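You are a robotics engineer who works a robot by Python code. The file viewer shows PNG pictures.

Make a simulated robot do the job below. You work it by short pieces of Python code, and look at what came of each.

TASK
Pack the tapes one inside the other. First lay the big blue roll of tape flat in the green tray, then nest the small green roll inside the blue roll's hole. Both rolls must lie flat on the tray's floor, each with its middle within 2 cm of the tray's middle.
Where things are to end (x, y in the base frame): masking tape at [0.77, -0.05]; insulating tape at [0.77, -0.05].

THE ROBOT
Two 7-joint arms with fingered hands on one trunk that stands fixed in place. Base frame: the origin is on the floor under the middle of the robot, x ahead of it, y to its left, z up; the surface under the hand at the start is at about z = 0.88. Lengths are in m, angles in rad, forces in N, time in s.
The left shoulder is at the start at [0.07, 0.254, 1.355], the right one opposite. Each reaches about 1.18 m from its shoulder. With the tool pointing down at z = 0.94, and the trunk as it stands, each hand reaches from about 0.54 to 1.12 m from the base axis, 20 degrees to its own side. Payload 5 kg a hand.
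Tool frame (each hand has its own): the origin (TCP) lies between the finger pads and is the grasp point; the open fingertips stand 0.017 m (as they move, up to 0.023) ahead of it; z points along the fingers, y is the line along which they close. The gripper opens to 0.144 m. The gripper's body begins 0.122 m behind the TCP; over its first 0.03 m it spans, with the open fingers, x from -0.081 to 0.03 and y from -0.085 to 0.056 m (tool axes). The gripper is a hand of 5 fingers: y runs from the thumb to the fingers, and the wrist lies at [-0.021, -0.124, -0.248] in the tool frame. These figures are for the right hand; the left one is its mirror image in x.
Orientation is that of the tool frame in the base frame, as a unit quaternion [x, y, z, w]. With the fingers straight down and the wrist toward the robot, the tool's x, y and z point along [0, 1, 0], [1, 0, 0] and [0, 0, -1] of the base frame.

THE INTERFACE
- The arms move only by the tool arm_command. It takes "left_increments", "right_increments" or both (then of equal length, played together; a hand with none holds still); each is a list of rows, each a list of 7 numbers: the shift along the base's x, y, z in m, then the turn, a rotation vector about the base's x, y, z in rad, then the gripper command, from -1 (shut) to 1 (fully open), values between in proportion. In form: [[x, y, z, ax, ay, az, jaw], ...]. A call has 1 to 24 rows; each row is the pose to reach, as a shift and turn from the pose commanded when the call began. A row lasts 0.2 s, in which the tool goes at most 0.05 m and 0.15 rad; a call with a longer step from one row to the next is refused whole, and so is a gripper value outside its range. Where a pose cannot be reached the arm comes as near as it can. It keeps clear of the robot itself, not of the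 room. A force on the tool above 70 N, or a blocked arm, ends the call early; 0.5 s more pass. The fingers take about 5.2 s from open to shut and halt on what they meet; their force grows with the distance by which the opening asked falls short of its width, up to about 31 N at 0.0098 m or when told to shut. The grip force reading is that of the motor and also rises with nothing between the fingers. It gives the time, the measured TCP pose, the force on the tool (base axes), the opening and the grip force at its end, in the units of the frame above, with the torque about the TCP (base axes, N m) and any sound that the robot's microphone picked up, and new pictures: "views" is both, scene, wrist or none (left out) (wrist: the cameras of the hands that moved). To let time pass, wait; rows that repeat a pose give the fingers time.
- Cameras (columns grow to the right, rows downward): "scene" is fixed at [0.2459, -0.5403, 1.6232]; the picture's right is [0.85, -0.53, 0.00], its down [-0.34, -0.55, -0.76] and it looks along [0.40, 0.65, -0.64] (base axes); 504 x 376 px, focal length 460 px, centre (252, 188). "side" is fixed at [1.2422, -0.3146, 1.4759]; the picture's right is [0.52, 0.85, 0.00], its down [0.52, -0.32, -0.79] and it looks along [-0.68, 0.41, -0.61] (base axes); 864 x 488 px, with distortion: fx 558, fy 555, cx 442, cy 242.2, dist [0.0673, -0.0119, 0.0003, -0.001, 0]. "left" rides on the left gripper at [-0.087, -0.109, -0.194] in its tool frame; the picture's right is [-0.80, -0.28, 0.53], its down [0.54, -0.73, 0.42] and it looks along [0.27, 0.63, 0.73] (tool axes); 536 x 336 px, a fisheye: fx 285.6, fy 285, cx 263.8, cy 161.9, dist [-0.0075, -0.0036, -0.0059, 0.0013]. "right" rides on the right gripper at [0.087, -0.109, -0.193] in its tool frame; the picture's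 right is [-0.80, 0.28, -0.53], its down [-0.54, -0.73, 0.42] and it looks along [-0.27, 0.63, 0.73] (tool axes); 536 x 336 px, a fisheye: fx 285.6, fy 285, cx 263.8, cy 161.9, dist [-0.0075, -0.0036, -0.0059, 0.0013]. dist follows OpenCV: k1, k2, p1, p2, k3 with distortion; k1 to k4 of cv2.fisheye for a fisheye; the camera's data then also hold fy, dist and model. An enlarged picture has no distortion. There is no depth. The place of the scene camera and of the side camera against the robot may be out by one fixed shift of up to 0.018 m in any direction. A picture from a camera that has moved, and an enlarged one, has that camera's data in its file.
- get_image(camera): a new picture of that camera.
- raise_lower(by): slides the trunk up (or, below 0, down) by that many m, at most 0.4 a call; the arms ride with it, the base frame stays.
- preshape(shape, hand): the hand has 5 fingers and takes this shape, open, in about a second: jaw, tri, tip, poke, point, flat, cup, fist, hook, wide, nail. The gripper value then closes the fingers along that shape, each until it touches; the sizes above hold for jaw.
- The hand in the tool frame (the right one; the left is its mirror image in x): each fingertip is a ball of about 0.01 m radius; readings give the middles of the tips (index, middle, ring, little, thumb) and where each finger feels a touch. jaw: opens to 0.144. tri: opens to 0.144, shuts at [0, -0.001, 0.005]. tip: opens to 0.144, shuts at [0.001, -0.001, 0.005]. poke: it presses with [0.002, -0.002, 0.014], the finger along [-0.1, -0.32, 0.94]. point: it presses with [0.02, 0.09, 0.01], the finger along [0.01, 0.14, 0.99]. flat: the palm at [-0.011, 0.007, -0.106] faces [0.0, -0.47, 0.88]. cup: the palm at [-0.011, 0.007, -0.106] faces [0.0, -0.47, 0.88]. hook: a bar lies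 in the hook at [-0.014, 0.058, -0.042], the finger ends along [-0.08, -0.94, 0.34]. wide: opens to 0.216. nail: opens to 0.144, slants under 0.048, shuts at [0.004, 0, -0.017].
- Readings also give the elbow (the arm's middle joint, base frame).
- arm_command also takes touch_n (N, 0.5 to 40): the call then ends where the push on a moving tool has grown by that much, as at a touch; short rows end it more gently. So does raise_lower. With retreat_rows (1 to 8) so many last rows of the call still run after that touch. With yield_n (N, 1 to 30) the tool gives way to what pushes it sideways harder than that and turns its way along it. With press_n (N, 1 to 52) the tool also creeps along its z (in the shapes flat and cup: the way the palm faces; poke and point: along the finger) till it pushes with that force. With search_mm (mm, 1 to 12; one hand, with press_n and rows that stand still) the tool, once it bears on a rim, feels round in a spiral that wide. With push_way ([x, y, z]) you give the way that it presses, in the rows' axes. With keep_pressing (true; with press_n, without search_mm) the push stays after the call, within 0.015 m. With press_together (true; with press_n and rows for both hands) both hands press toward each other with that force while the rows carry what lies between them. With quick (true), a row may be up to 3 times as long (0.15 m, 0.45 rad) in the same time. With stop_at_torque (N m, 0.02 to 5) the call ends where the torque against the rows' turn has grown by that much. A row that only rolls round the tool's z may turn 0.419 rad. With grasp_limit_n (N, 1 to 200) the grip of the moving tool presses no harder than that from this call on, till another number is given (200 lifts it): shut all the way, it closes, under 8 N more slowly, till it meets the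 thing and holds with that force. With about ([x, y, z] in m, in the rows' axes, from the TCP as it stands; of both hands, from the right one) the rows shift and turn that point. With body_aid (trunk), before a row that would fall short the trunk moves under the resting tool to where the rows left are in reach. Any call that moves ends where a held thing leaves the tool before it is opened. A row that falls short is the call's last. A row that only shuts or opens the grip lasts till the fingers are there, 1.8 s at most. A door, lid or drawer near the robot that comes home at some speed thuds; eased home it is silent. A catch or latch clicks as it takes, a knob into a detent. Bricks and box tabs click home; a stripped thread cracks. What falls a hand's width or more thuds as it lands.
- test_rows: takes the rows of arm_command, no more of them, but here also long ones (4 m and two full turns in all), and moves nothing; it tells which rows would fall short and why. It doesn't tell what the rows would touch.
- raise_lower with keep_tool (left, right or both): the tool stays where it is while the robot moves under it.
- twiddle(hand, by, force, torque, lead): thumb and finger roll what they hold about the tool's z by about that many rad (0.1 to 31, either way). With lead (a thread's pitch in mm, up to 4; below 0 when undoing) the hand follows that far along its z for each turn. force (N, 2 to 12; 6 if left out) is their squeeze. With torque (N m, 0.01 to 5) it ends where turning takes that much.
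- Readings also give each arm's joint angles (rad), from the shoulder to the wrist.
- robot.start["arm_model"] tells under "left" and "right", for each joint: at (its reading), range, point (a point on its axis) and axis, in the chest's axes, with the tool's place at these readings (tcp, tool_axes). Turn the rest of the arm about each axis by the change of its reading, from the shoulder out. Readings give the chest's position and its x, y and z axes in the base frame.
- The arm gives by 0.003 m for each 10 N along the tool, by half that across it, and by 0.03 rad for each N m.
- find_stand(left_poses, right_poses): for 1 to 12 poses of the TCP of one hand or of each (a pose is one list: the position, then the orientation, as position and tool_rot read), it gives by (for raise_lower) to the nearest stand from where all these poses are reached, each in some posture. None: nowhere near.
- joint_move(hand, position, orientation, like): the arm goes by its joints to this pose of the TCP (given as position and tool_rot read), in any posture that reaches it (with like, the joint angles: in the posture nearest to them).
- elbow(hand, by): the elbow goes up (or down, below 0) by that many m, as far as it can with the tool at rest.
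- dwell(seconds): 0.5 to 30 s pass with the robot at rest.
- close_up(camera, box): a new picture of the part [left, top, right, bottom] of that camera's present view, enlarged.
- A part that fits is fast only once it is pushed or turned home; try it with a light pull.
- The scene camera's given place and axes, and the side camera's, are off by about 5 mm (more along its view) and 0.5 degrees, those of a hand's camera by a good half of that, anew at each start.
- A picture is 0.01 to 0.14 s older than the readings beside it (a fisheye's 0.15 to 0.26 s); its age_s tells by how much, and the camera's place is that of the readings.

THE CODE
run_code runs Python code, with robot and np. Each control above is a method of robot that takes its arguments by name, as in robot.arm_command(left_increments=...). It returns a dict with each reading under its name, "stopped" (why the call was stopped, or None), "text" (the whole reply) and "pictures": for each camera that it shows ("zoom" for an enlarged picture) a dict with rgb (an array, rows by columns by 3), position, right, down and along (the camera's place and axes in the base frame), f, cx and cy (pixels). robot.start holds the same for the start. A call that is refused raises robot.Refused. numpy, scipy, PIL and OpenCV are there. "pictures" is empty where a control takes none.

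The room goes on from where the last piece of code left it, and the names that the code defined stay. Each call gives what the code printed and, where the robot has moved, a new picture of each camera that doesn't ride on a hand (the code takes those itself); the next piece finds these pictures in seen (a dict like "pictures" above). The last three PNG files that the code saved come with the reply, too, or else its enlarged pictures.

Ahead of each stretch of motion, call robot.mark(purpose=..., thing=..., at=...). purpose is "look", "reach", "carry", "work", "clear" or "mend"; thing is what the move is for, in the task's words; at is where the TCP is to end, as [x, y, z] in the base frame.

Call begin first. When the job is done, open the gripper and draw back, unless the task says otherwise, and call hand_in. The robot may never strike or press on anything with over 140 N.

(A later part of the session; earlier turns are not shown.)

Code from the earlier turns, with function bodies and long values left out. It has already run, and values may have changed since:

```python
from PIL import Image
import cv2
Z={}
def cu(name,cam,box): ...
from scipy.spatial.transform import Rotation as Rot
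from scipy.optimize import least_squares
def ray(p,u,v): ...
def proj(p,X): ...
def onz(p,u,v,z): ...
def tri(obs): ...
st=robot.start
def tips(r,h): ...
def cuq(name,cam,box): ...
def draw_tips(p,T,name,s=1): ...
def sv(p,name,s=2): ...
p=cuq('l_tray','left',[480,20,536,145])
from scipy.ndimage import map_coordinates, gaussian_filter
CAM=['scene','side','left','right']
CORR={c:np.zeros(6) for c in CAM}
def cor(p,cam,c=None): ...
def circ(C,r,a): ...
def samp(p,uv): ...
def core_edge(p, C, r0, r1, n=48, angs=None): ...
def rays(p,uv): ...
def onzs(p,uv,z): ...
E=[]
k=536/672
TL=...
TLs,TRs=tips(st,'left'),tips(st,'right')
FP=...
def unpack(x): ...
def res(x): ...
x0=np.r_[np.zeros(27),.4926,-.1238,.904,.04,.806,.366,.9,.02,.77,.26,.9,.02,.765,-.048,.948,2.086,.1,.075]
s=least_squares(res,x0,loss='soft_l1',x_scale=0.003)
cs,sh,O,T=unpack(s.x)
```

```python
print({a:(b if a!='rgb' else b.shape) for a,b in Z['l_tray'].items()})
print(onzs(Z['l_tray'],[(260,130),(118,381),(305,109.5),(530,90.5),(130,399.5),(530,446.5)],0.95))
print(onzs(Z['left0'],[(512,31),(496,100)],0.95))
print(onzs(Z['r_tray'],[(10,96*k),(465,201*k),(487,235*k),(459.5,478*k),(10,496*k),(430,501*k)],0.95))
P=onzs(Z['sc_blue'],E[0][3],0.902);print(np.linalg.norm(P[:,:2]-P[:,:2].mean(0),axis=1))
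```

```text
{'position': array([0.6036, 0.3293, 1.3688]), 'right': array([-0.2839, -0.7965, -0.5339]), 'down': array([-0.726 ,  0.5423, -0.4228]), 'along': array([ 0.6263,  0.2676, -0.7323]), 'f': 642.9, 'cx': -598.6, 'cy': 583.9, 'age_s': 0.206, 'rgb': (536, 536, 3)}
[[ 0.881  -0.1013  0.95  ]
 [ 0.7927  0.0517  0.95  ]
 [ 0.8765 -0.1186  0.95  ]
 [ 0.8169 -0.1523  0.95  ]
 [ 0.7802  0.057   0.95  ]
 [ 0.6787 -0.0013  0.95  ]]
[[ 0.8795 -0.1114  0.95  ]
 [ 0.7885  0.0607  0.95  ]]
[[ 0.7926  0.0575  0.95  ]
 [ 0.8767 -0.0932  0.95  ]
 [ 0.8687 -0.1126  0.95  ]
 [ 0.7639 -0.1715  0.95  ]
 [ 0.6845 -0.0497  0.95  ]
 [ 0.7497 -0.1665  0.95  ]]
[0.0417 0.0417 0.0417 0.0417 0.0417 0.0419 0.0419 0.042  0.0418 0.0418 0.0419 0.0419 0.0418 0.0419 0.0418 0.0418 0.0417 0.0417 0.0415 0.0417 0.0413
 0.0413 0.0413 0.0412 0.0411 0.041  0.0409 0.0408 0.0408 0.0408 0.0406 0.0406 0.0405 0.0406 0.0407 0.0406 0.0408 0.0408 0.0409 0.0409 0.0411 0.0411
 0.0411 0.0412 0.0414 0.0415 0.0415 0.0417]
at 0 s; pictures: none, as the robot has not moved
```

```python
TL[-3:]=[('l_tray','left',1,[(260,130),(118,381)]),('l_tray','left',2,[(305,109.5),(530,90.5)]),('l_tray','left',0,[(130,399.5),(530,446.5)])]
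s=least_squares(res,x0,loss='soft_l1',x_scale=0.003)
cs,sh,O,T=unpack(s.x); CORR.update(cs)
print(cs,sh,O,T,np.degrees(T[3]),s.cost,len(s.fun),sep='\n')
print(np.sqrt(np.diag(np.linalg.inv(s.jac.T@s.jac)))[27:])
print(s.fun[-62:].round(1))
aa=np.linspace(0,2*np.pi,60)
def overlay(p,cam,curves,name,sc=1):
    q=cor(p,cam); im=cv2.resize(p['rgb'].copy(),None,fx=sc,fy=sc,interpolation=cv2.INTER_CUBIC)
    for X in curves:
        for uv in proj(q,X):
            if np.all(np.abs(uv)<5000): cv2.circle(im,(int(uv[0]*sc),int(uv[1]*sc)),1,(255,0,0),-1)
    Image.fromarray(im).save(name+'.png')
def roll(C,ro,ri,h):
    C=np.array(C[:3]);D=C-[0,0,h]
    return [circ(C,ro,aa),circ(C,ri,aa),circ(D,ro,aa),circ(D,ri,aa)]
overlay(Z['si_blue'],'side',roll(O['blue'],.056,.038,.024),'a')
overlay(Z['si_green'],'side',roll(O['green'],.031,.017,.019),'b')
```

```text
{'scene': array([ 0.0109,  0.0029,  0.0008,  0.0037, -0.0018, -0.0039]), 'side': array([-0.0049,  0.007 , -0.0019,  0.0017,  0.0025,  0.0009]), 'left': array([ 0.0003,  0.0016,  0.0047,  0.0004, -0.0008,  0.0035]), 'right': array([ 0.0003, -0.0001, -0.0007,  0.002 ,  0.    , -0.0015])}
[ 0.0058 -0.0077 -0.0019]
{'blue': array([ 0.5015, -0.1293,  0.9064,  0.0411]), 'green': array([0.8108, 0.3655, 0.8998, 0.0204]), 'black': array([0.7619, 0.2576, 0.8999, 0.0204])}
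[ 0.7709 -0.0543  0.9507  2.0865  0.0985  0.0735]
119.54938794163401
11.684873932912218
425
[0.0011 0.0009 0.0012 0.0001 0.0007 0.0008 0.0009 0.0001 0.0007 0.0007 0.0008 0.0001 0.0008 0.0006 0.0009 0.0026 0.0003 0.0003]
[-0.6  1.1 -0.2  0.5  0.6 -0.1  0.1  0.4  0.4 -0.1  0.4 -0.1 -1.6  0.8 -1.3  0.7  0.3 -0.7  0.1 -0.1 -0.5  0.2  0.5 -0.9  0.1 -0.4 -0.1 -0.4  0.3
  0.1 -0.7 -0.2  0.2  0.   0.5  0.8  0.4 -0.6  0.2 -0.7 -0.4 -0.5 -0.1  0.  -0.   0.3  0.3  0.   0.1  0.7  0.2 -0.1  0.3  0.1  0.3  0.  -0.2  0.1
  0.   0.   0.   0. ]
at 0 s; pictures: a.png, b.png
```

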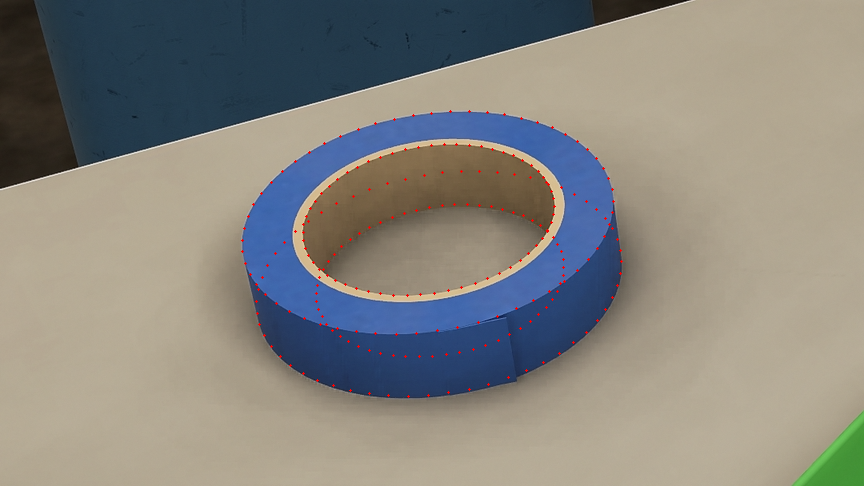

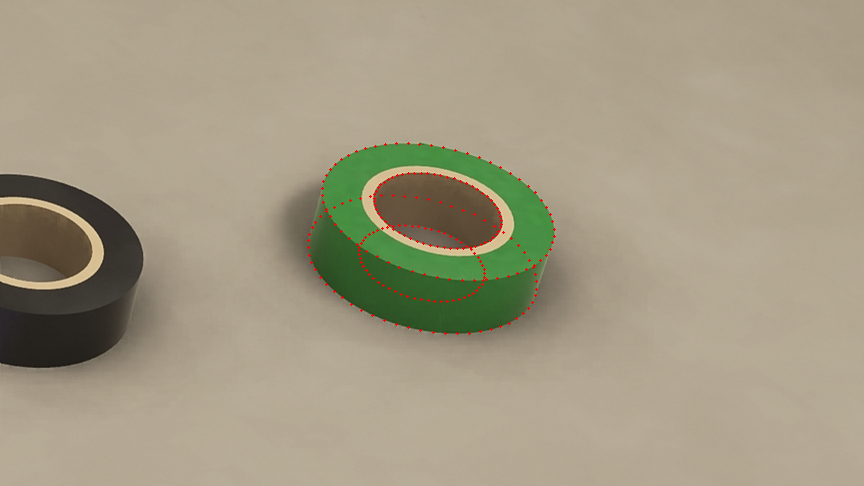

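```python
a=cor(Z['si_lf'],'side');b=cor(Z['sc_lf'],'scene')
Rl=Rot.from_quat(st['left_tool_rot']).as_matrix();pl=np.array(st['left_position'])
for n,u,v in [('idx DIP',(501,321),(841,397)),('idx PIP',(494,190),(796,253)),('mid PIP',(651,177),(849,154)),('th IP',(133,146),(192,487)),('th MCP',(187,13),(247,253))]:
    X,e=tri([(a,*u),(b,v[0]/2,v[1]/2)]); print(n,Rl.T@(X-pl),e)
R0=Rot.from_matrix(np.array([[0,1,0],[1,0,0],[0,0,-1.]]).T)
def Ry(deg): return Rot.from_euler('z',deg,degrees=True)*R0
def row(r,h,P,R,g):
    return list(np.array(P)-np.array(r[h+'_position']))+list((R*Rot.from_quat(r[h+'_tool_rot']).inv()).as_rotvec())+[g]
for yaw,yaw2 in [(30,30),(60,85),(85,85),(100,100),(120,120)]:
    rows=[row(st,'right',[.5015,-.129,1.0],Ry(yaw),1),row(st,'right',[.5015,-.129,.9],Ry(yaw),1),row(st,'right',[.5015,-.129,1.0],Ry(yaw),1),row(st,'right',[.771,-.054,1.0],Ry(yaw2),1),row(st,'right',[.771,-.054,.9],Ry(yaw2),1)]
    print(yaw,yaw2,robot.test_rows(right_increments=rows)['text'])
for yaw,yaw2 in [(0,-40),(-40,-40),(-60,-60)]:
    rows=[row(st,'left',[.811,.3655,1.0],Ry(yaw),1),row(st,'left',[.811,.3655,.9],Ry(yaw),1),row(st,'left',[.811,.3655,1.0],Ry(yaw),1),row(st,'left',[.771,-.054,1.0],Ry(yaw2),1),row(st,'left',[.771,-.054,.92],Ry(yaw2),1)]
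    print(yaw,yaw2,robot.test_rows(left_increments=rows)['text'])
```

```text
idx DIP [-0.0192  0.0732 -0.0174] [0.0002, 0.0002]
idx PIP [-0.0223  0.0613 -0.0517] [0.0, 0.0]
mid PIP [ 0.0046  0.0897 -0.0589] [0.0003, 0.0003]
th IP [-0.0137 -0.0751 -0.0271] [0.0001, 0.0001]
th MCP [-0.0188 -0.0604 -0.0725] [0.0007, 0.0007]
30 30 every row is in reach
right fingertips at the last pose, as now bent (base frame): [[0.835, -0.005, 0.896], [0.848, -0.027, 0.895], [0.861, -0.046, 0.901], [0.869, -0.067, 0.927], [0.698, -0.095, 0.898]]
60 85 every row is in reach
right fingertips at the last pose, as now bent (base frame): [[0.767, 0.028, 0.896], [0.792, 0.027, 0.895], [0.815, 0.025, 0.901], [0.837, 0.021, 0.927], [0.762, -0.136, 0.898]]
85 85 every row is in reach
right fingertips at the last pose, as now bent (base frame): [[0.767, 0.028, 0.896], [0.792, 0.027, 0.895], [0.815, 0.025, 0.901], [0.837, 0.021, 0.927], [0.762, -0.136, 0.898]]
100 100 every row is in reach
right fingertips at the last pose, as now bent (base frame): [[0.746, 0.024, 0.896], [0.771, 0.03, 0.895], [0.793, 0.035, 0.901], [0.816, 0.036, 0.927], [0.784, -0.136, 0.898]]
120 120 every row is in reach
right fingertips at the last pose, as now bent (base frame): [[0.721, 0.012, 0.896], [0.742, 0.025, 0.895], [0.762, 0.038, 0.901], [0.782, 0.046, 0.927], [0.811, -0.126, 0.898]]
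0 -40 every row is in reach
left fingertips at the last pose, as now bent (base frame): [[0.826, -0.113, 0.916], [0.843, -0.094, 0.915], [0.858, -0.077, 0.921], [0.87, -0.059, 0.948], [0.706, -0.001, 0.918]]
-40 -40 every row is in reach
left fingertips at the last pose, as now bent (base frame): [[0.826, -0.113, 0.916], [0.843, -0.094, 0.915], [0.858, -0.077, 0.921], [0.87, -0.059, 0.948], [0.706, -0.001, 0.918]]
-60 -60 every row is in reach
left fingertips at the last pose, as now bent (base frame): [[0.802, -0.129, 0.916], [0.825, -0.117, 0.915], [0.845, -0.106, 0.921], [0.862, -0.093, 0.948], [0.728, 0.018, 0.918]]
at 0 s; pictures: scene, side
```

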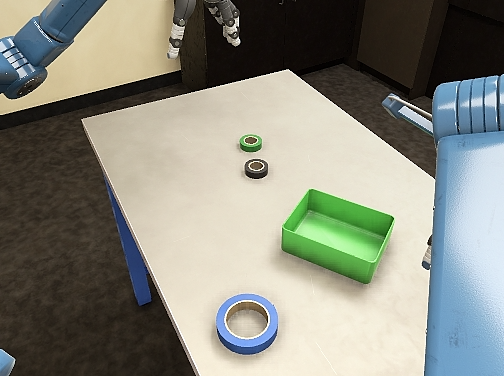

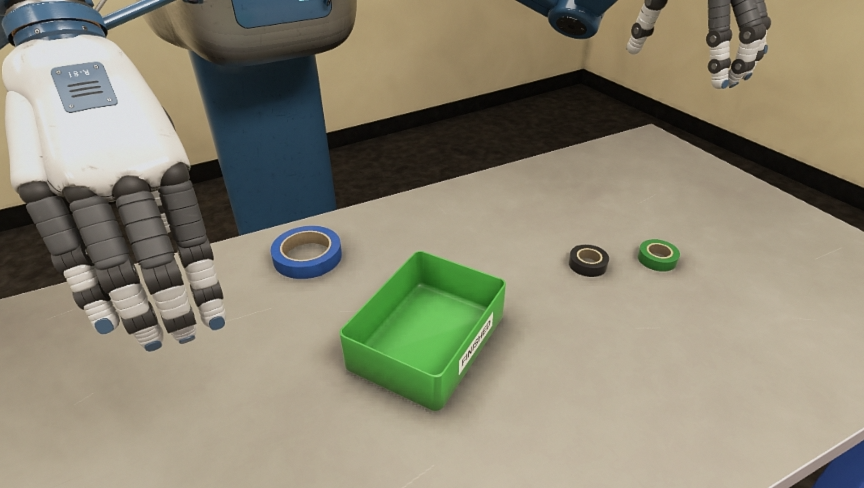

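```python
from scipy.interpolate import BSpline
last=st
def pose(h,r=None):
    r=r or last
    return np.array(r[h+'_position']),Rot.from_quat(r[h+'_tool_rot'])
def gv(w): return float(np.clip(w/0.144*2-1,-1,1))
def path(h,pts,R1,g0,g1=None,n=None,vmax=0.042,wmax=0.135,rot_span=(0,1)):
    p0,Ra=pose(h); g1=g0 if g1 is None else g1
    C=np.array([p0]+[np.array(p,float) for p in pts]); k=min(2,len(C)-1)
    t=np.r_[np.zeros(k),np.linspace(0,1,len(C)-k+1),np.ones(k)]
    X=BSpline(t,C,k)(np.linspace(0,1,400)); S=np.r_[0,np.cumsum(np.linalg.norm(np.diff(X,axis=0),axis=1))]
    rv=(R1*Ra.inv()).as_rotvec() if R1 is not None else np.zeros(3)
    for m in ([n] if n else range(2,25)):
        u=(np.arange(m)+.5)/m; w=np.minimum(1,np.minimum(u,1-u)/0.22); s=np.cumsum(w)/w.sum()
        P=np.stack([np.interp(s*S[-1],S,X[:,i]) for i in range(3)],1)-p0
        f=np.clip((s-rot_span[0])/(rot_span[1]-rot_span[0]),0,1)
        rows=np.c_[P,np.outer(f,rv),g0+(g1-g0)*(np.arange(m)+1)/m]
        d=np.diff(np.r_[np.zeros((1,7)),rows],axis=0)
        if np.linalg.norm(d[:,:3],axis=1).max()<=vmax and np.linalg.norm(d[:,3:6],axis=1).max()<=wmax: break
    rows[:,6]=np.clip(rows[:,6],-1,1)
    return rows.tolist()
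def go(h,rows,**kw):
    global last
    r=robot.arm_command(**{h+'_increments':rows},**kw); last={**last,**r}
    o='left' if h=='right' else 'right'
    print('\n'.join(l for l in r['text'].split('\n') if not l.startswith(o) and not l.startswith('chest axes')))
    return r
robot.mark(purpose='reach',thing='big blue roll of tape',at=[0.5015,-0.129,0.901])
r=robot.preshape(shape='tri',hand='right'); last={**last,**r}
print(r['right_fingertips'],r['right_grip_width'])
rows=path('right',[[0.53,-0.15,1.09],[0.5015,-0.129,0.975]],Ry(75),1); print(len(rows))
print(robot.test_rows(right_increments=rows)['text'])
r=go('right',rows,views='wrist')
sv(r['pictures']['right'],'a')
```

```text
[[0.0133, 0.0811, 0.0053], [-0.0138, 0.082, 0.0069], [-0.0375, -0.0101, -0.0761], [-0.052, -0.0136, -0.0802], [0.0002, -0.0828, 0.0032]] 0.1437
13
every row is in reach
right fingertips at the last pose, as now bent (base frame): [[0.508, -0.047, 0.971], [0.534, -0.053, 0.97], [0.533, -0.149, 1.052], [0.547, -0.155, 1.057], [0.479, -0.209, 0.973]]
time_s: 4.7
right_position: [0.5019, -0.1288, 0.9753]
right_tool_rot: [0.129, 0.992, 0.001, -0.003]
right_contact_force: [0.8, 0.7, -0.4]
right_moment: [0.0, -0.01, 0.01]
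right_grip_width: 0.1433
right_grip_force: 0.1
right_shape: tri
right_fingertips: [[0.0133, 0.0811, 0.0053], [-0.0138, 0.082, 0.0069], [-0.0357, -0.0107, -0.0793], [-0.0523, -0.012, -0.0882], [0.0002, -0.0828, 0.0032]]
right_joint angles: [0.59, 0.913, -0.766, 2.293, 1.269, -1.239, -0.236]
right_elbow: [0.2603, -0.6112, 1.1166]
right joints allow a turn about the tool's z of: [1.396, -3.316]
trunk travel left (down, up): [-0.452, 0.488]
chest position: [0.0066, 0.0001, 1.3544]
at 5 s; pictures: scene, side, a.png
```

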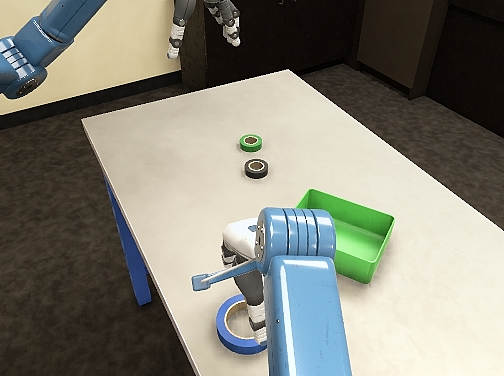

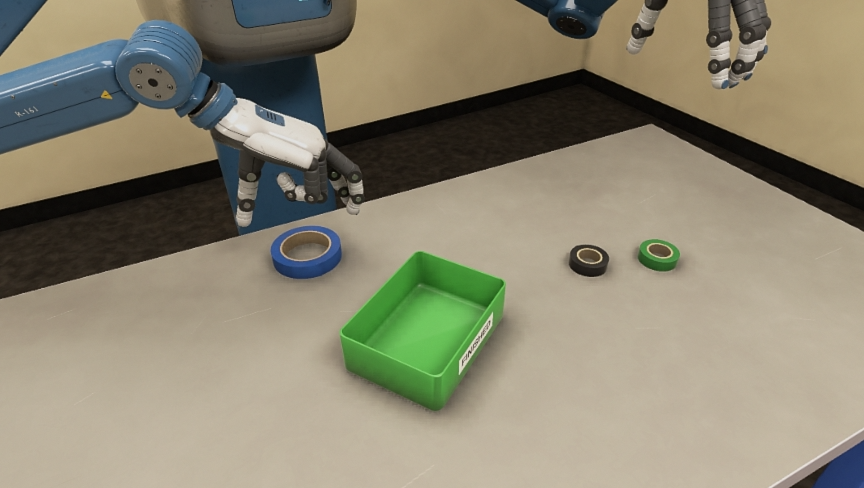

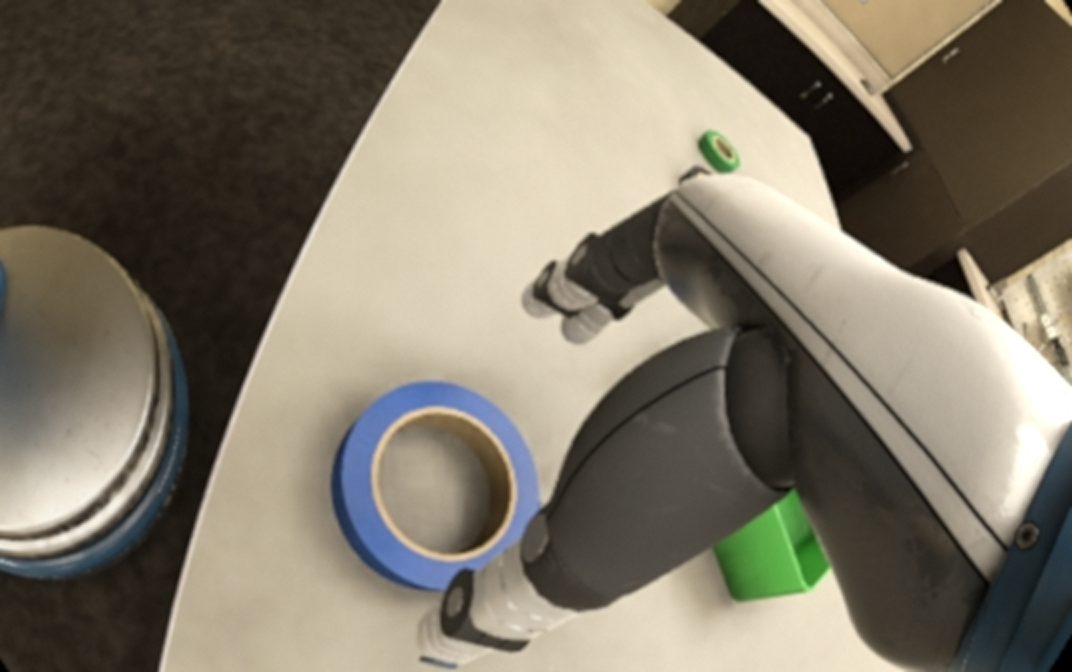

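```python
def fitc(obs,C,r,fixz=None):
    def f(x):
        z=x[2] if fixz is None else fixz
        return np.concatenate([np.linalg.norm(onzs(q,e,z)[:,:2]-x[:2],axis=1)-r for q,e in obs])/0.0003
    s=least_squares(f,np.array(C[:3],float),loss='soft_l1',x_scale=.001); return s.x,np.median(np.abs(s.fun))*.0003
p=cuq('r_blue','right',[160,185,275,300]); q=cor(p,'right')
e=core_edge(q,O['blue'],.036,.047); print(fitc([(q,e)],O['blue'],.0411),fitc([(q,e)],O['blue'],.0411,0.906))
overlay(p,'right',roll(O['blue'],.056,.038,.024),'a',2)
p=cuq('si_h1','side',[220,110,380,240]); draw_tips(cor(p,'side'),tips(last,'right'),'b')
```

```text
(array([ 0.5015, -0.1309,  0.9069]), np.float64(2.2584922073163455e-05)) (array([ 0.5018, -0.1306,  0.9064]), np.float64(0.00012838544344315195))
at 5 s; pictures: a.png, b.png
```

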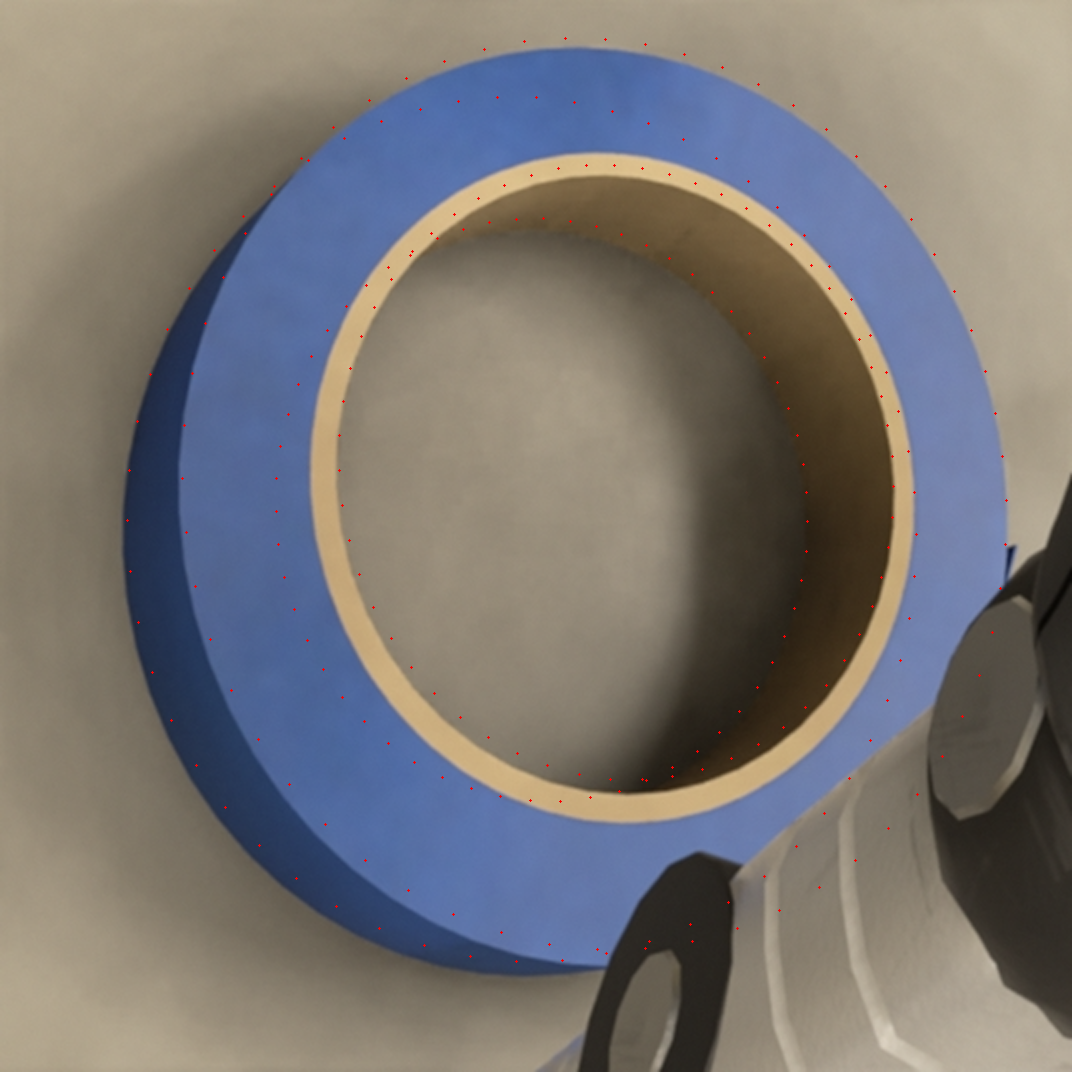

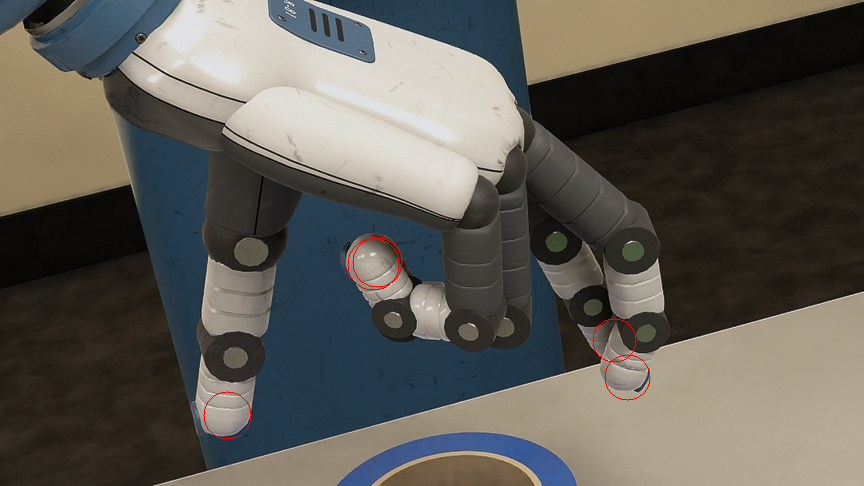

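```python
rows=path('right',[[0.5016,-0.1305,0.9025]],Ry(75),1,gv(0.134),vmax=0.02)
r=go('right',rows)
print(tips(last,'right'))
if r['stopped'] is None and abs(r['right_contact_force'][2])<3:
    r=go('right',[[0,0,0,0,0,0,gv(0.098)]]*2,grasp_limit_n=15,views='wrist')
    sv(r['pictures']['right'],'a')
    p=cuq('si_h2','side',[220,160,380,290]); draw_tips(cor(p,'side'),tips(last,'right'),'b')
    print(tips(last,'right'))
```

```text
time_s: 6.1
right_position: [0.5025, -0.128, 0.9143]
right_tool_rot: [0.132, 0.991, 0.025, 0.008]
right_contact_force: [-2.8, -1.6, 23.2]
right_moment: [1.61, -0.62, 0.13]
right_grip_width: 0.1351
right_grip_force: 0.0
right_shape: tri
right_fingertips: [[0.012, 0.0763, 0.006], [-0.0121, 0.0772, 0.0039], [-0.0357, -0.0107, -0.0793], [-0.0523, -0.012, -0.0882], [0.0001, -0.0776, 0.0045]]
right_touch: [[0.0101, 0.072, 0.0133], [-0.0126, 0.0769, 0.0129], -, -, -]
right_joint angles: [0.469, 0.927, -0.794, 2.241, 1.196, -1.084, -0.335]
right_elbow: [0.2293, -0.6131, 1.0961]
right joints allow a turn about the tool's z of: [1.745, -3.491]
trunk travel left (down, up): [-0.452, 0.488]
chest position: [0.003, -0.0003, 1.3538]
[[ 0.511  -0.051   0.9121]
 [ 0.5344 -0.0566  0.9145]
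 [ 0.5324 -0.1514  0.9933]
 [ 0.5479 -0.1575  1.0022]
 [ 0.4822 -0.2026  0.9058]]
at 6 s; pictures: scene, side
```

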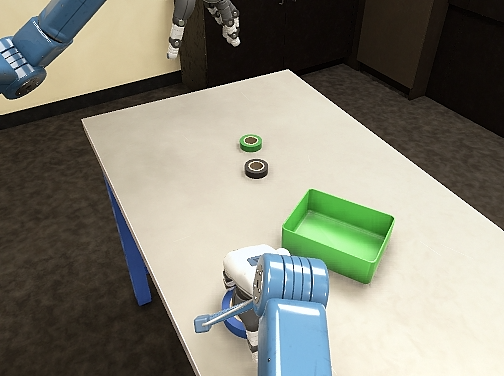

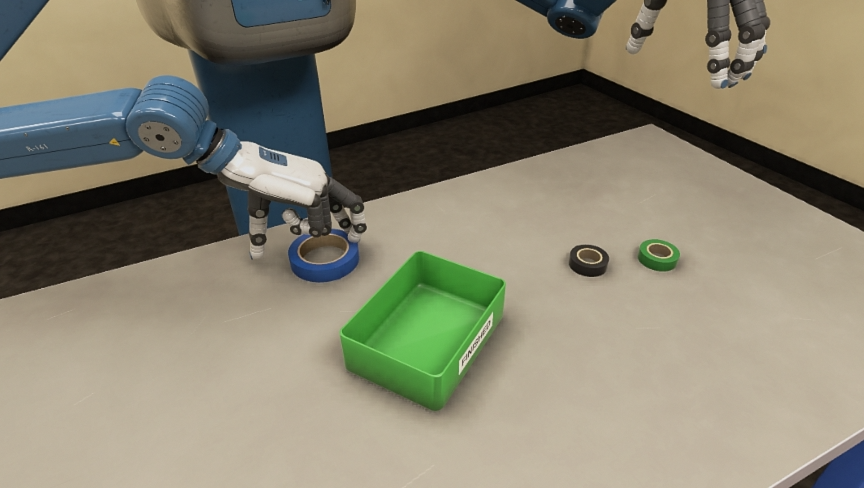

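```python
p=cuq('si_h2','side',[240,180,390,295]); q=cor(p,'side'); draw_tips(q,tips(last,'right'),'b')
p=robot.get_image(camera='right')['pictures']['right']; sv(p,'a')
print(onz(cor(seen['side'],'side'),323.5,249,0.906))
```

```text
[ 0.5257 -0.1082  0.906 ]
at 6 s; pictures: b.png, a.png
```

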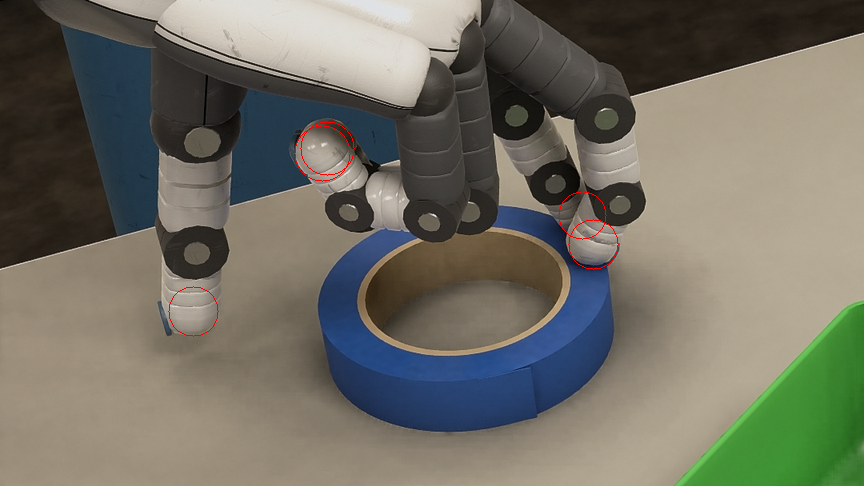

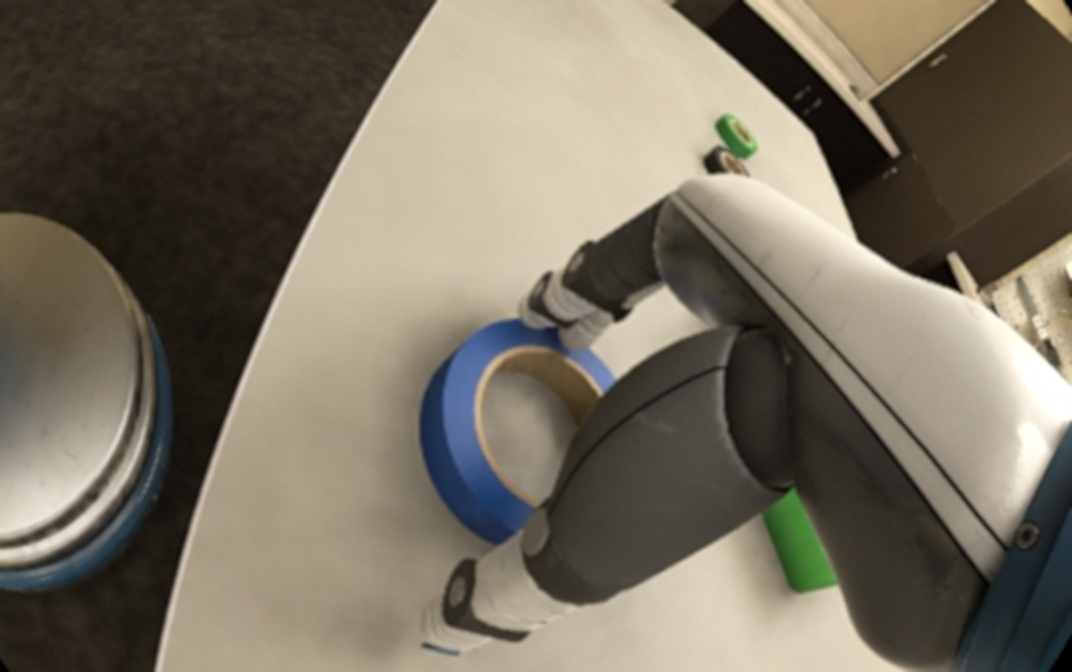

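```python
q=cor(Z['si_h2'],'side'); C=onz(q,464,290,0.9064)
e=core_edge(q,C,.037,.046,angs=np.radians(np.arange(-170,110,6))); Cb,err=fitc([(q,e)],C,.0411,0.9064); print(Cb,err)
Cb=Cb+[0,-0.0012,0]
robot.mark(purpose='mend',thing='big blue roll of tape',at=[float(Cb[0]),float(Cb[1]),0.9025])
last['right_position']=[0.5016,-0.1305,0.9025]; last['right_tool_rot']=Ry(75).as_quat()
rows=path('right',[[0.5016,-0.1305,0.925],[0.5016,-0.1305,0.94],[Cb[0],Cb[1],0.938]],None,gv(0.134),1,vmax=0.016)
r=go('right',rows)
p=cuq('si_h3','side',[240,180,390,295]); q=cor(p,'side'); overlay(p,'side',roll(Cb,.056,.038,.024),'b')
p=cuq('r_blue','right',[175,165,300,290]); overlay(p,'right',roll(Cb,.056,.038,.024),'a',2)
```

```text
[ 0.5245 -0.1079  0.9064] 9.578821881552764e-05
time_s: 7.8
right_position: [0.5231, -0.1089, 0.9396]
right_tool_rot: [0.132, 0.991, -0.001, 0.002]
right_contact_force: [-0.4, 0.1, -0.2]
right_moment: [-0.01, -0.01, -0.01]
right_grip_width: 0.1429
right_grip_force: 0.0
right_shape: tri
right_fingertips: [[0.0116, 0.0805, 0.0049], [-0.0121, 0.0823, 0.007], [-0.0357, -0.0107, -0.0793], [-0.0523, -0.012, -0.0882], [0.0009, -0.083, 0.0023]]
right_joint angles: [0.578, 0.843, -0.819, 2.217, 1.189, -1.215, -0.264]
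right_elbow: [0.271, -0.5895, 1.089]
right joints allow a turn about the tool's z of: [1.571, -3.316]
trunk travel left (down, up): [-0.452, 0.488]
chest position: [0.005, 0.0011, 1.3537]
at 8 s; pictures: scene, side, b.png, a.png
```

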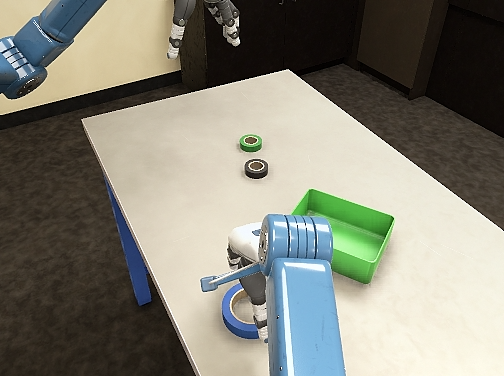

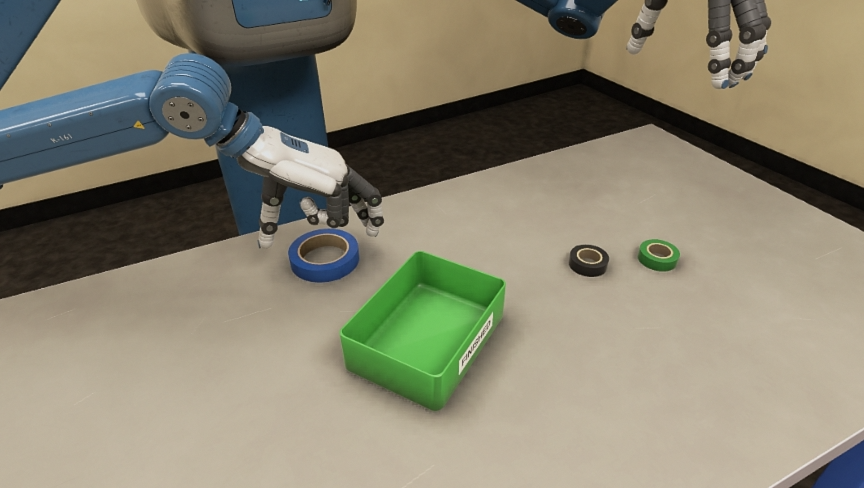

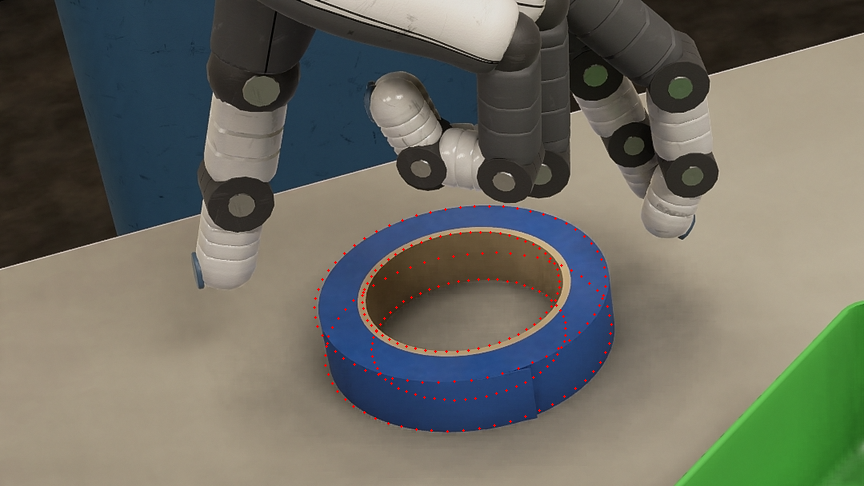

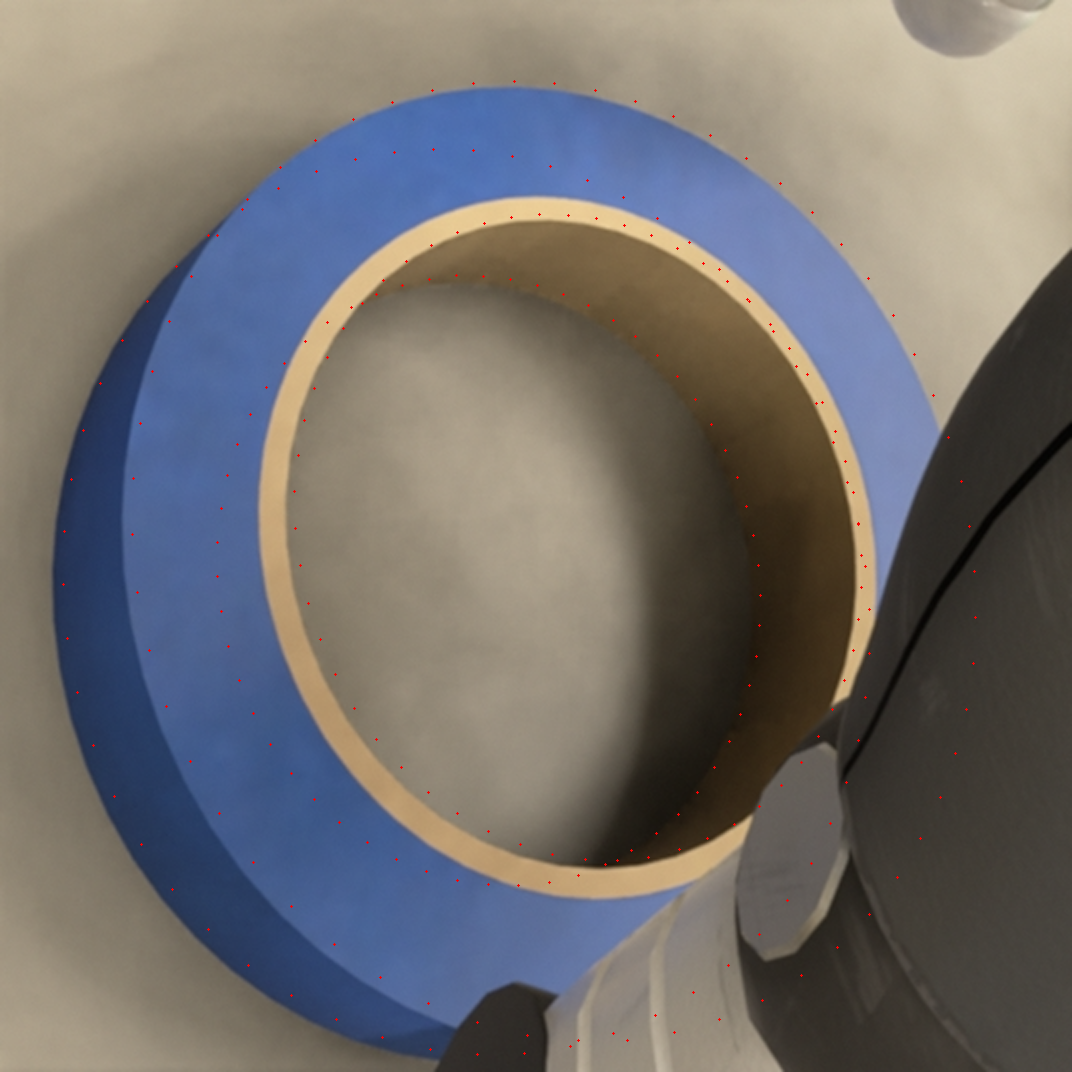

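```python
robot.mark(purpose='reach',thing='big blue roll of tape',at=[0.5238,-0.1093,0.9025])
rows=path('right',[[0.5238,-0.1093,0.9025]],None,1,gv(0.136),vmax=0.015)
r=go('right',rows,touch_n=4)
print(tips(last,'right'))
p=cuq('si_h4','side',[240,180,390,295]); q=cor(p,'side')
e=core_edge(q,Cb,.037,.046,angs=np.radians(np.arange(-110,40,6))); Cn,err=fitc([(q,e)],Cb,.0411,0.9064); print(Cn,err)
if r['stopped'] is None and abs(r['right_contact_force'][2])<3 and np.linalg.norm(Cn-Cb)<0.004 and err<0.0005:
    r=go('right',[[0,0,0,0,0,0,gv(0.098)]]*2,grasp_limit_n=15,views='wrist')
    sv(r['pictures']['right'],'a')
    p=cuq('si_h2','side',[240,180,390,295]); draw_tips(cor(p,'side'),tips(last,'right'),'b')
    print(tips(last,'right'))
```

```text
time_s: 9.7
right_position: [0.5239, -0.1097, 0.901]
right_tool_rot: [0.132, 0.991, 0.0, 0.001]
right_contact_force: [0.0, 0.2, 0.3]
right_moment: [0.01, 0.0, 0.02]
right_grip_width: 0.1343
right_grip_force: 0.1
right_shape: tri
right_fingertips: [[0.013, 0.0731, 0.0069], [-0.0125, 0.0781, 0.0057], [-0.0357, -0.0107, -0.0793], [-0.0523, -0.012, -0.0882], [0.0006, -0.0793, 0.0041]]
right_joint angles: [0.532, 0.84, -0.841, 2.176, 1.15, -1.162, -0.307]
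right_elbow: [0.2583, -0.586, 1.0809]
right joints allow a turn about the tool's z of: [1.745, -3.316]
trunk travel left (down, up): [-0.452, 0.488]
chest position: [0.0051, 0.0011, 1.3537]
[[ 0.5305 -0.0357  0.8941]
 [ 0.5564 -0.0376  0.8953]
 [ 0.5554 -0.1294  0.9804]
 [ 0.5711 -0.1349  0.9893]
 [ 0.5026 -0.1861  0.8969]]
[ 0.5248 -0.1078  0.9064] 4.613396623397852e-05
time_s: 11.4
right_position: [0.5235, -0.1093, 0.9013]
right_tool_rot: [0.132, 0.991, 0.0, 0.002]
right_contact_force: [0.2, 0.5, 0.1]
right_mean force: [0.11, -0.19, 0.29]
right_moment: [0.01, 0.04, -0.02]
right_grip_width: 0.1048
right_grip_force: 15.3
right_shape: tri
right_fingertips: [[0.0118, 0.0631, 0.0067], [-0.0129, 0.0641, 0.0059], [-0.0352, -0.0098, -0.0871], [-0.0515, -0.01, -0.094], [0.0002, -0.0613, 0.0051]]
right_touch: [[0.012, 0.0562, 0.0056], [-0.0127, 0.056, 0.0057], -, -, [-0.0006, -0.0518, 0.0049]]
right_joint angles: [0.532, 0.84, -0.841, 2.178, 1.148, -1.162, -0.305]
right_elbow: [0.2583, -0.586, 1.0809]
right joints allow a turn about the tool's z of: [1.745, -3.316]
trunk travel left (down, up): [-0.452, 0.488]
chest position: [0.005, 0.0012, 1.3537]
[[ 0.5287 -0.0453  0.8946]
 [ 0.5528 -0.0508  0.8955]
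 [ 0.5546 -0.1279  0.9885]
 [ 0.5702 -0.1324  0.9955]
 [ 0.5073 -0.1684  0.8962]]
at 11 s; pictures: scene, side, a.png, b.png
```

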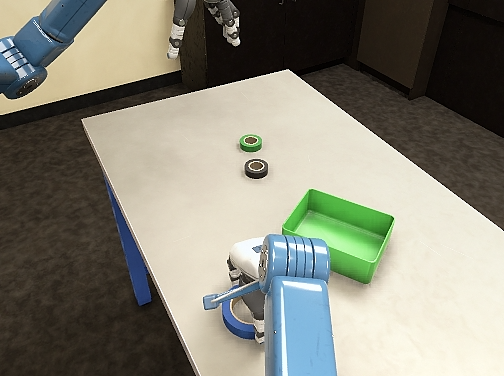

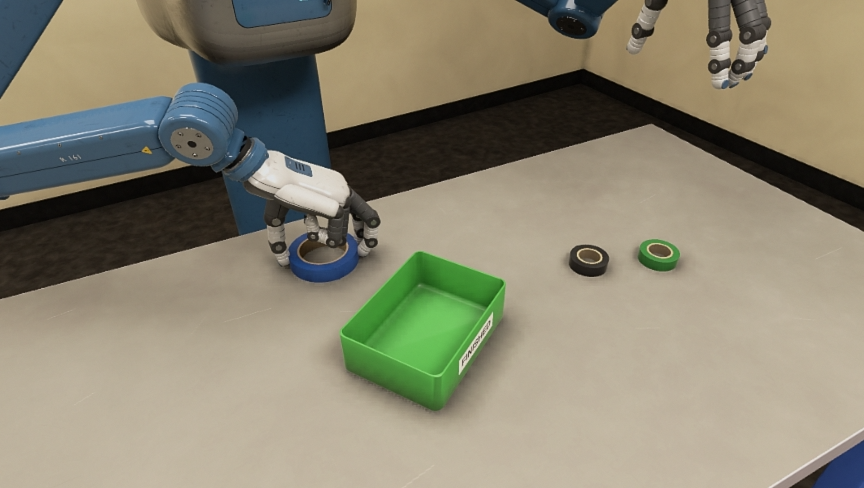

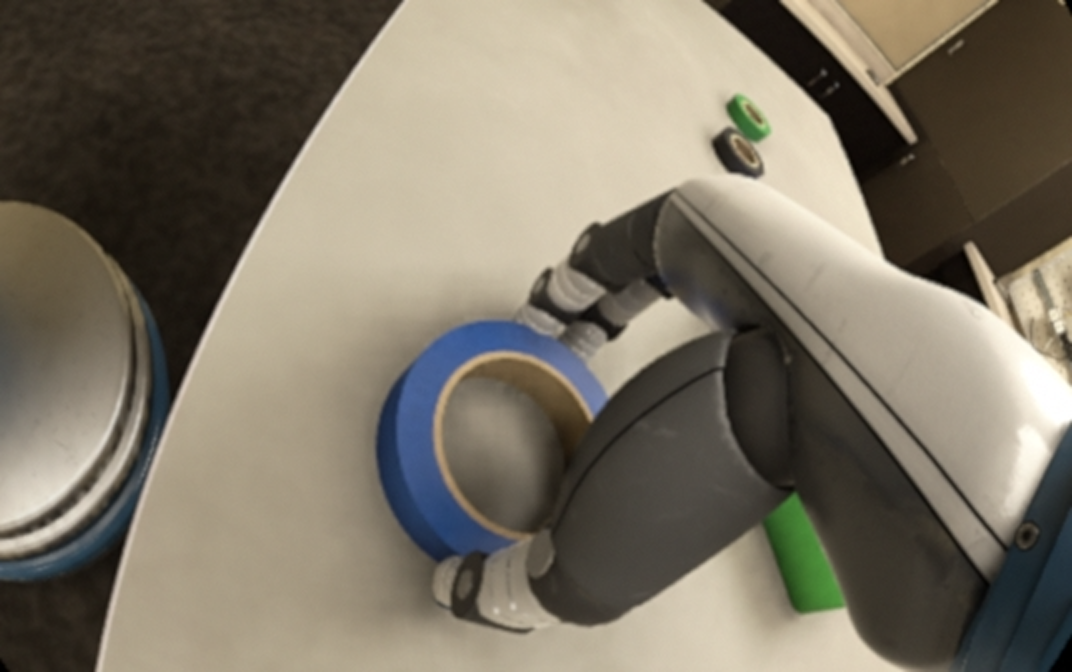

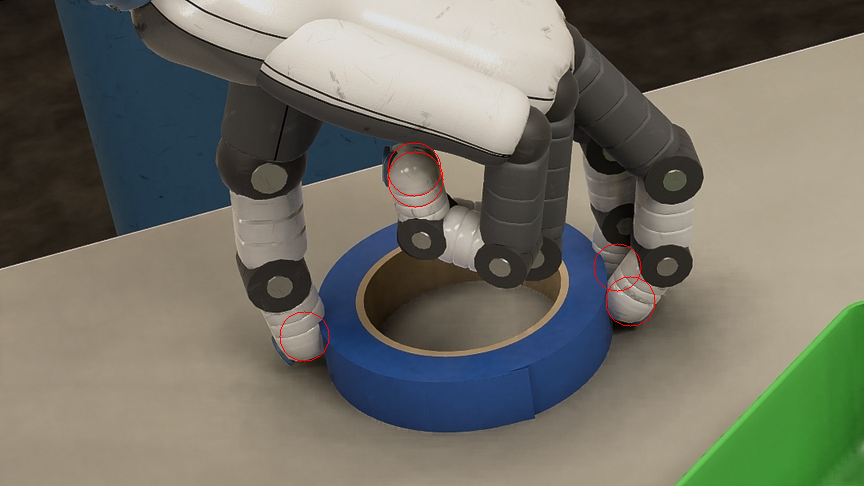

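```python
def on_toolx(q,h,u,v,x):
    p0,R=pose(h); o=R.inv().apply(q['position']-p0); d=R.inv().apply(ray(q,u,v)); return o+d*(x-o[0])/d[0]
q=cor(Z['si_h2'],'side')
for n,u,v,x in [('mPIP',675,180,-.027),('mPIP edge',704,180,-.027),('mDIP',666,267,-.025),('mDIP edge',692,267,-.025),('tIP',279,286,-.012),('tIP edge',248,286,-.012),('tMCP',268,178,-.012),('t edge',218,165,.003),('t edge2',237,272,.008),('lPIP',499,267,-.07),('lPIP',499,267,-.078),('lDIP',421,240,-.068)]:
    print(n,on_toolx(q,'right',u,v,x))
e=core_edge(q,Cb,.037,.046,angs=np.radians(np.arange(-110,40,6))); Cn,err=fitc([(q,e)],Cb,.0411,0.9064); print(Cn,err)
p0,R=pose('right'); print(R.inv().apply(Cn-p0))
```

```text
mPIP [-0.027   0.084  -0.0586]
mPIP edge [-0.027   0.095  -0.0564]
mDIP [-0.025   0.0778 -0.0173]
mDIP edge [-0.025   0.0878 -0.0152]
tIP [-0.012  -0.0657 -0.0297]
tIP edge [-0.012  -0.0765 -0.032 ]
tMCP [-0.012  -0.0612 -0.0782]
t edge [ 0.003  -0.0784 -0.0773]
t edge2 [ 0.008  -0.0809 -0.025 ]
lPIP [-0.07    0.013  -0.0639]
lPIP [-0.078   0.0127 -0.0698]
lDIP [-0.068  -0.012  -0.0796]
[ 0.5246 -0.1086  0.9064] 6.043385052097866e-05
[-0.0009  0.001  -0.0051]
at 11 s; pictures: none, as the robot has not moved
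```

```python
robot.mark(purpose='carry',thing='big blue roll of tape',at=[0.7695,-0.058,0.904])
rows=path('right',[[0.5235,-0.1093,1.015],[0.7695,-0.058,1.03],[0.7695,-0.058,0.985]],Ry(100),gv(0.098),vmax=0.036,rot_span=(0.1,0.9)); print(len(rows))
r=go('right',rows,views='wrist'); sv(r['pictures']['right'],'a')
def trayc(T=T):
    L=np.array([np.cos(T[3]),np.sin(T[3]),0]);S=np.array([L[1],-L[0],0]);c=np.array(T[:3]);u=np.linspace(-1,1,30)[:,None]
    return [c+L*T[4]+S*T[5]*u,c-L*T[4]+S*T[5]*u,c+S*T[5]+L*T[4]*u,c-S*T[5]+L*T[4]*u]
p=cuq('si_t1','side',[300,140,560,420]); overlay(p,'side',trayc(),'b')
```

```text
13
time_s: 15.0
right_position: [0.7702, -0.0586, 0.9843]
right_tool_rot: [-0.087, 0.996, -0.001, -0.002]
right_contact_force: [0.1, 0.2, -1.9]
right_moment: [0.0, 0.01, -0.05]
right_grip_width: 0.1048
right_grip_force: 15.2
right_shape: tri
right_fingertips: [[0.0118, 0.0631, 0.0067], [-0.0128, 0.064, 0.0053], [-0.0345, -0.0062, -0.0932], [-0.0531, -0.0077, -0.1002], [0.0002, -0.0613, 0.0051]]
right_touch: [[0.0118, 0.0564, 0.0062], [-0.0134, 0.0563, 0.0052], -, -, [0.0006, -0.0521, 0.005]]
right_joint angles: [1.021, 0.412, -0.878, 1.342, 1.518, -1.508, -1.021]
right_elbow: [0.4546, -0.417, 1.1471]
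right joints allow a turn about the tool's z of: [2.443, -2.094]
trunk travel left (down, up): [-0.452, 0.488]
chest position: [0.0075, 0.0003, 1.354]
at 15 s; pictures: scene, side, a.png, b.png
```

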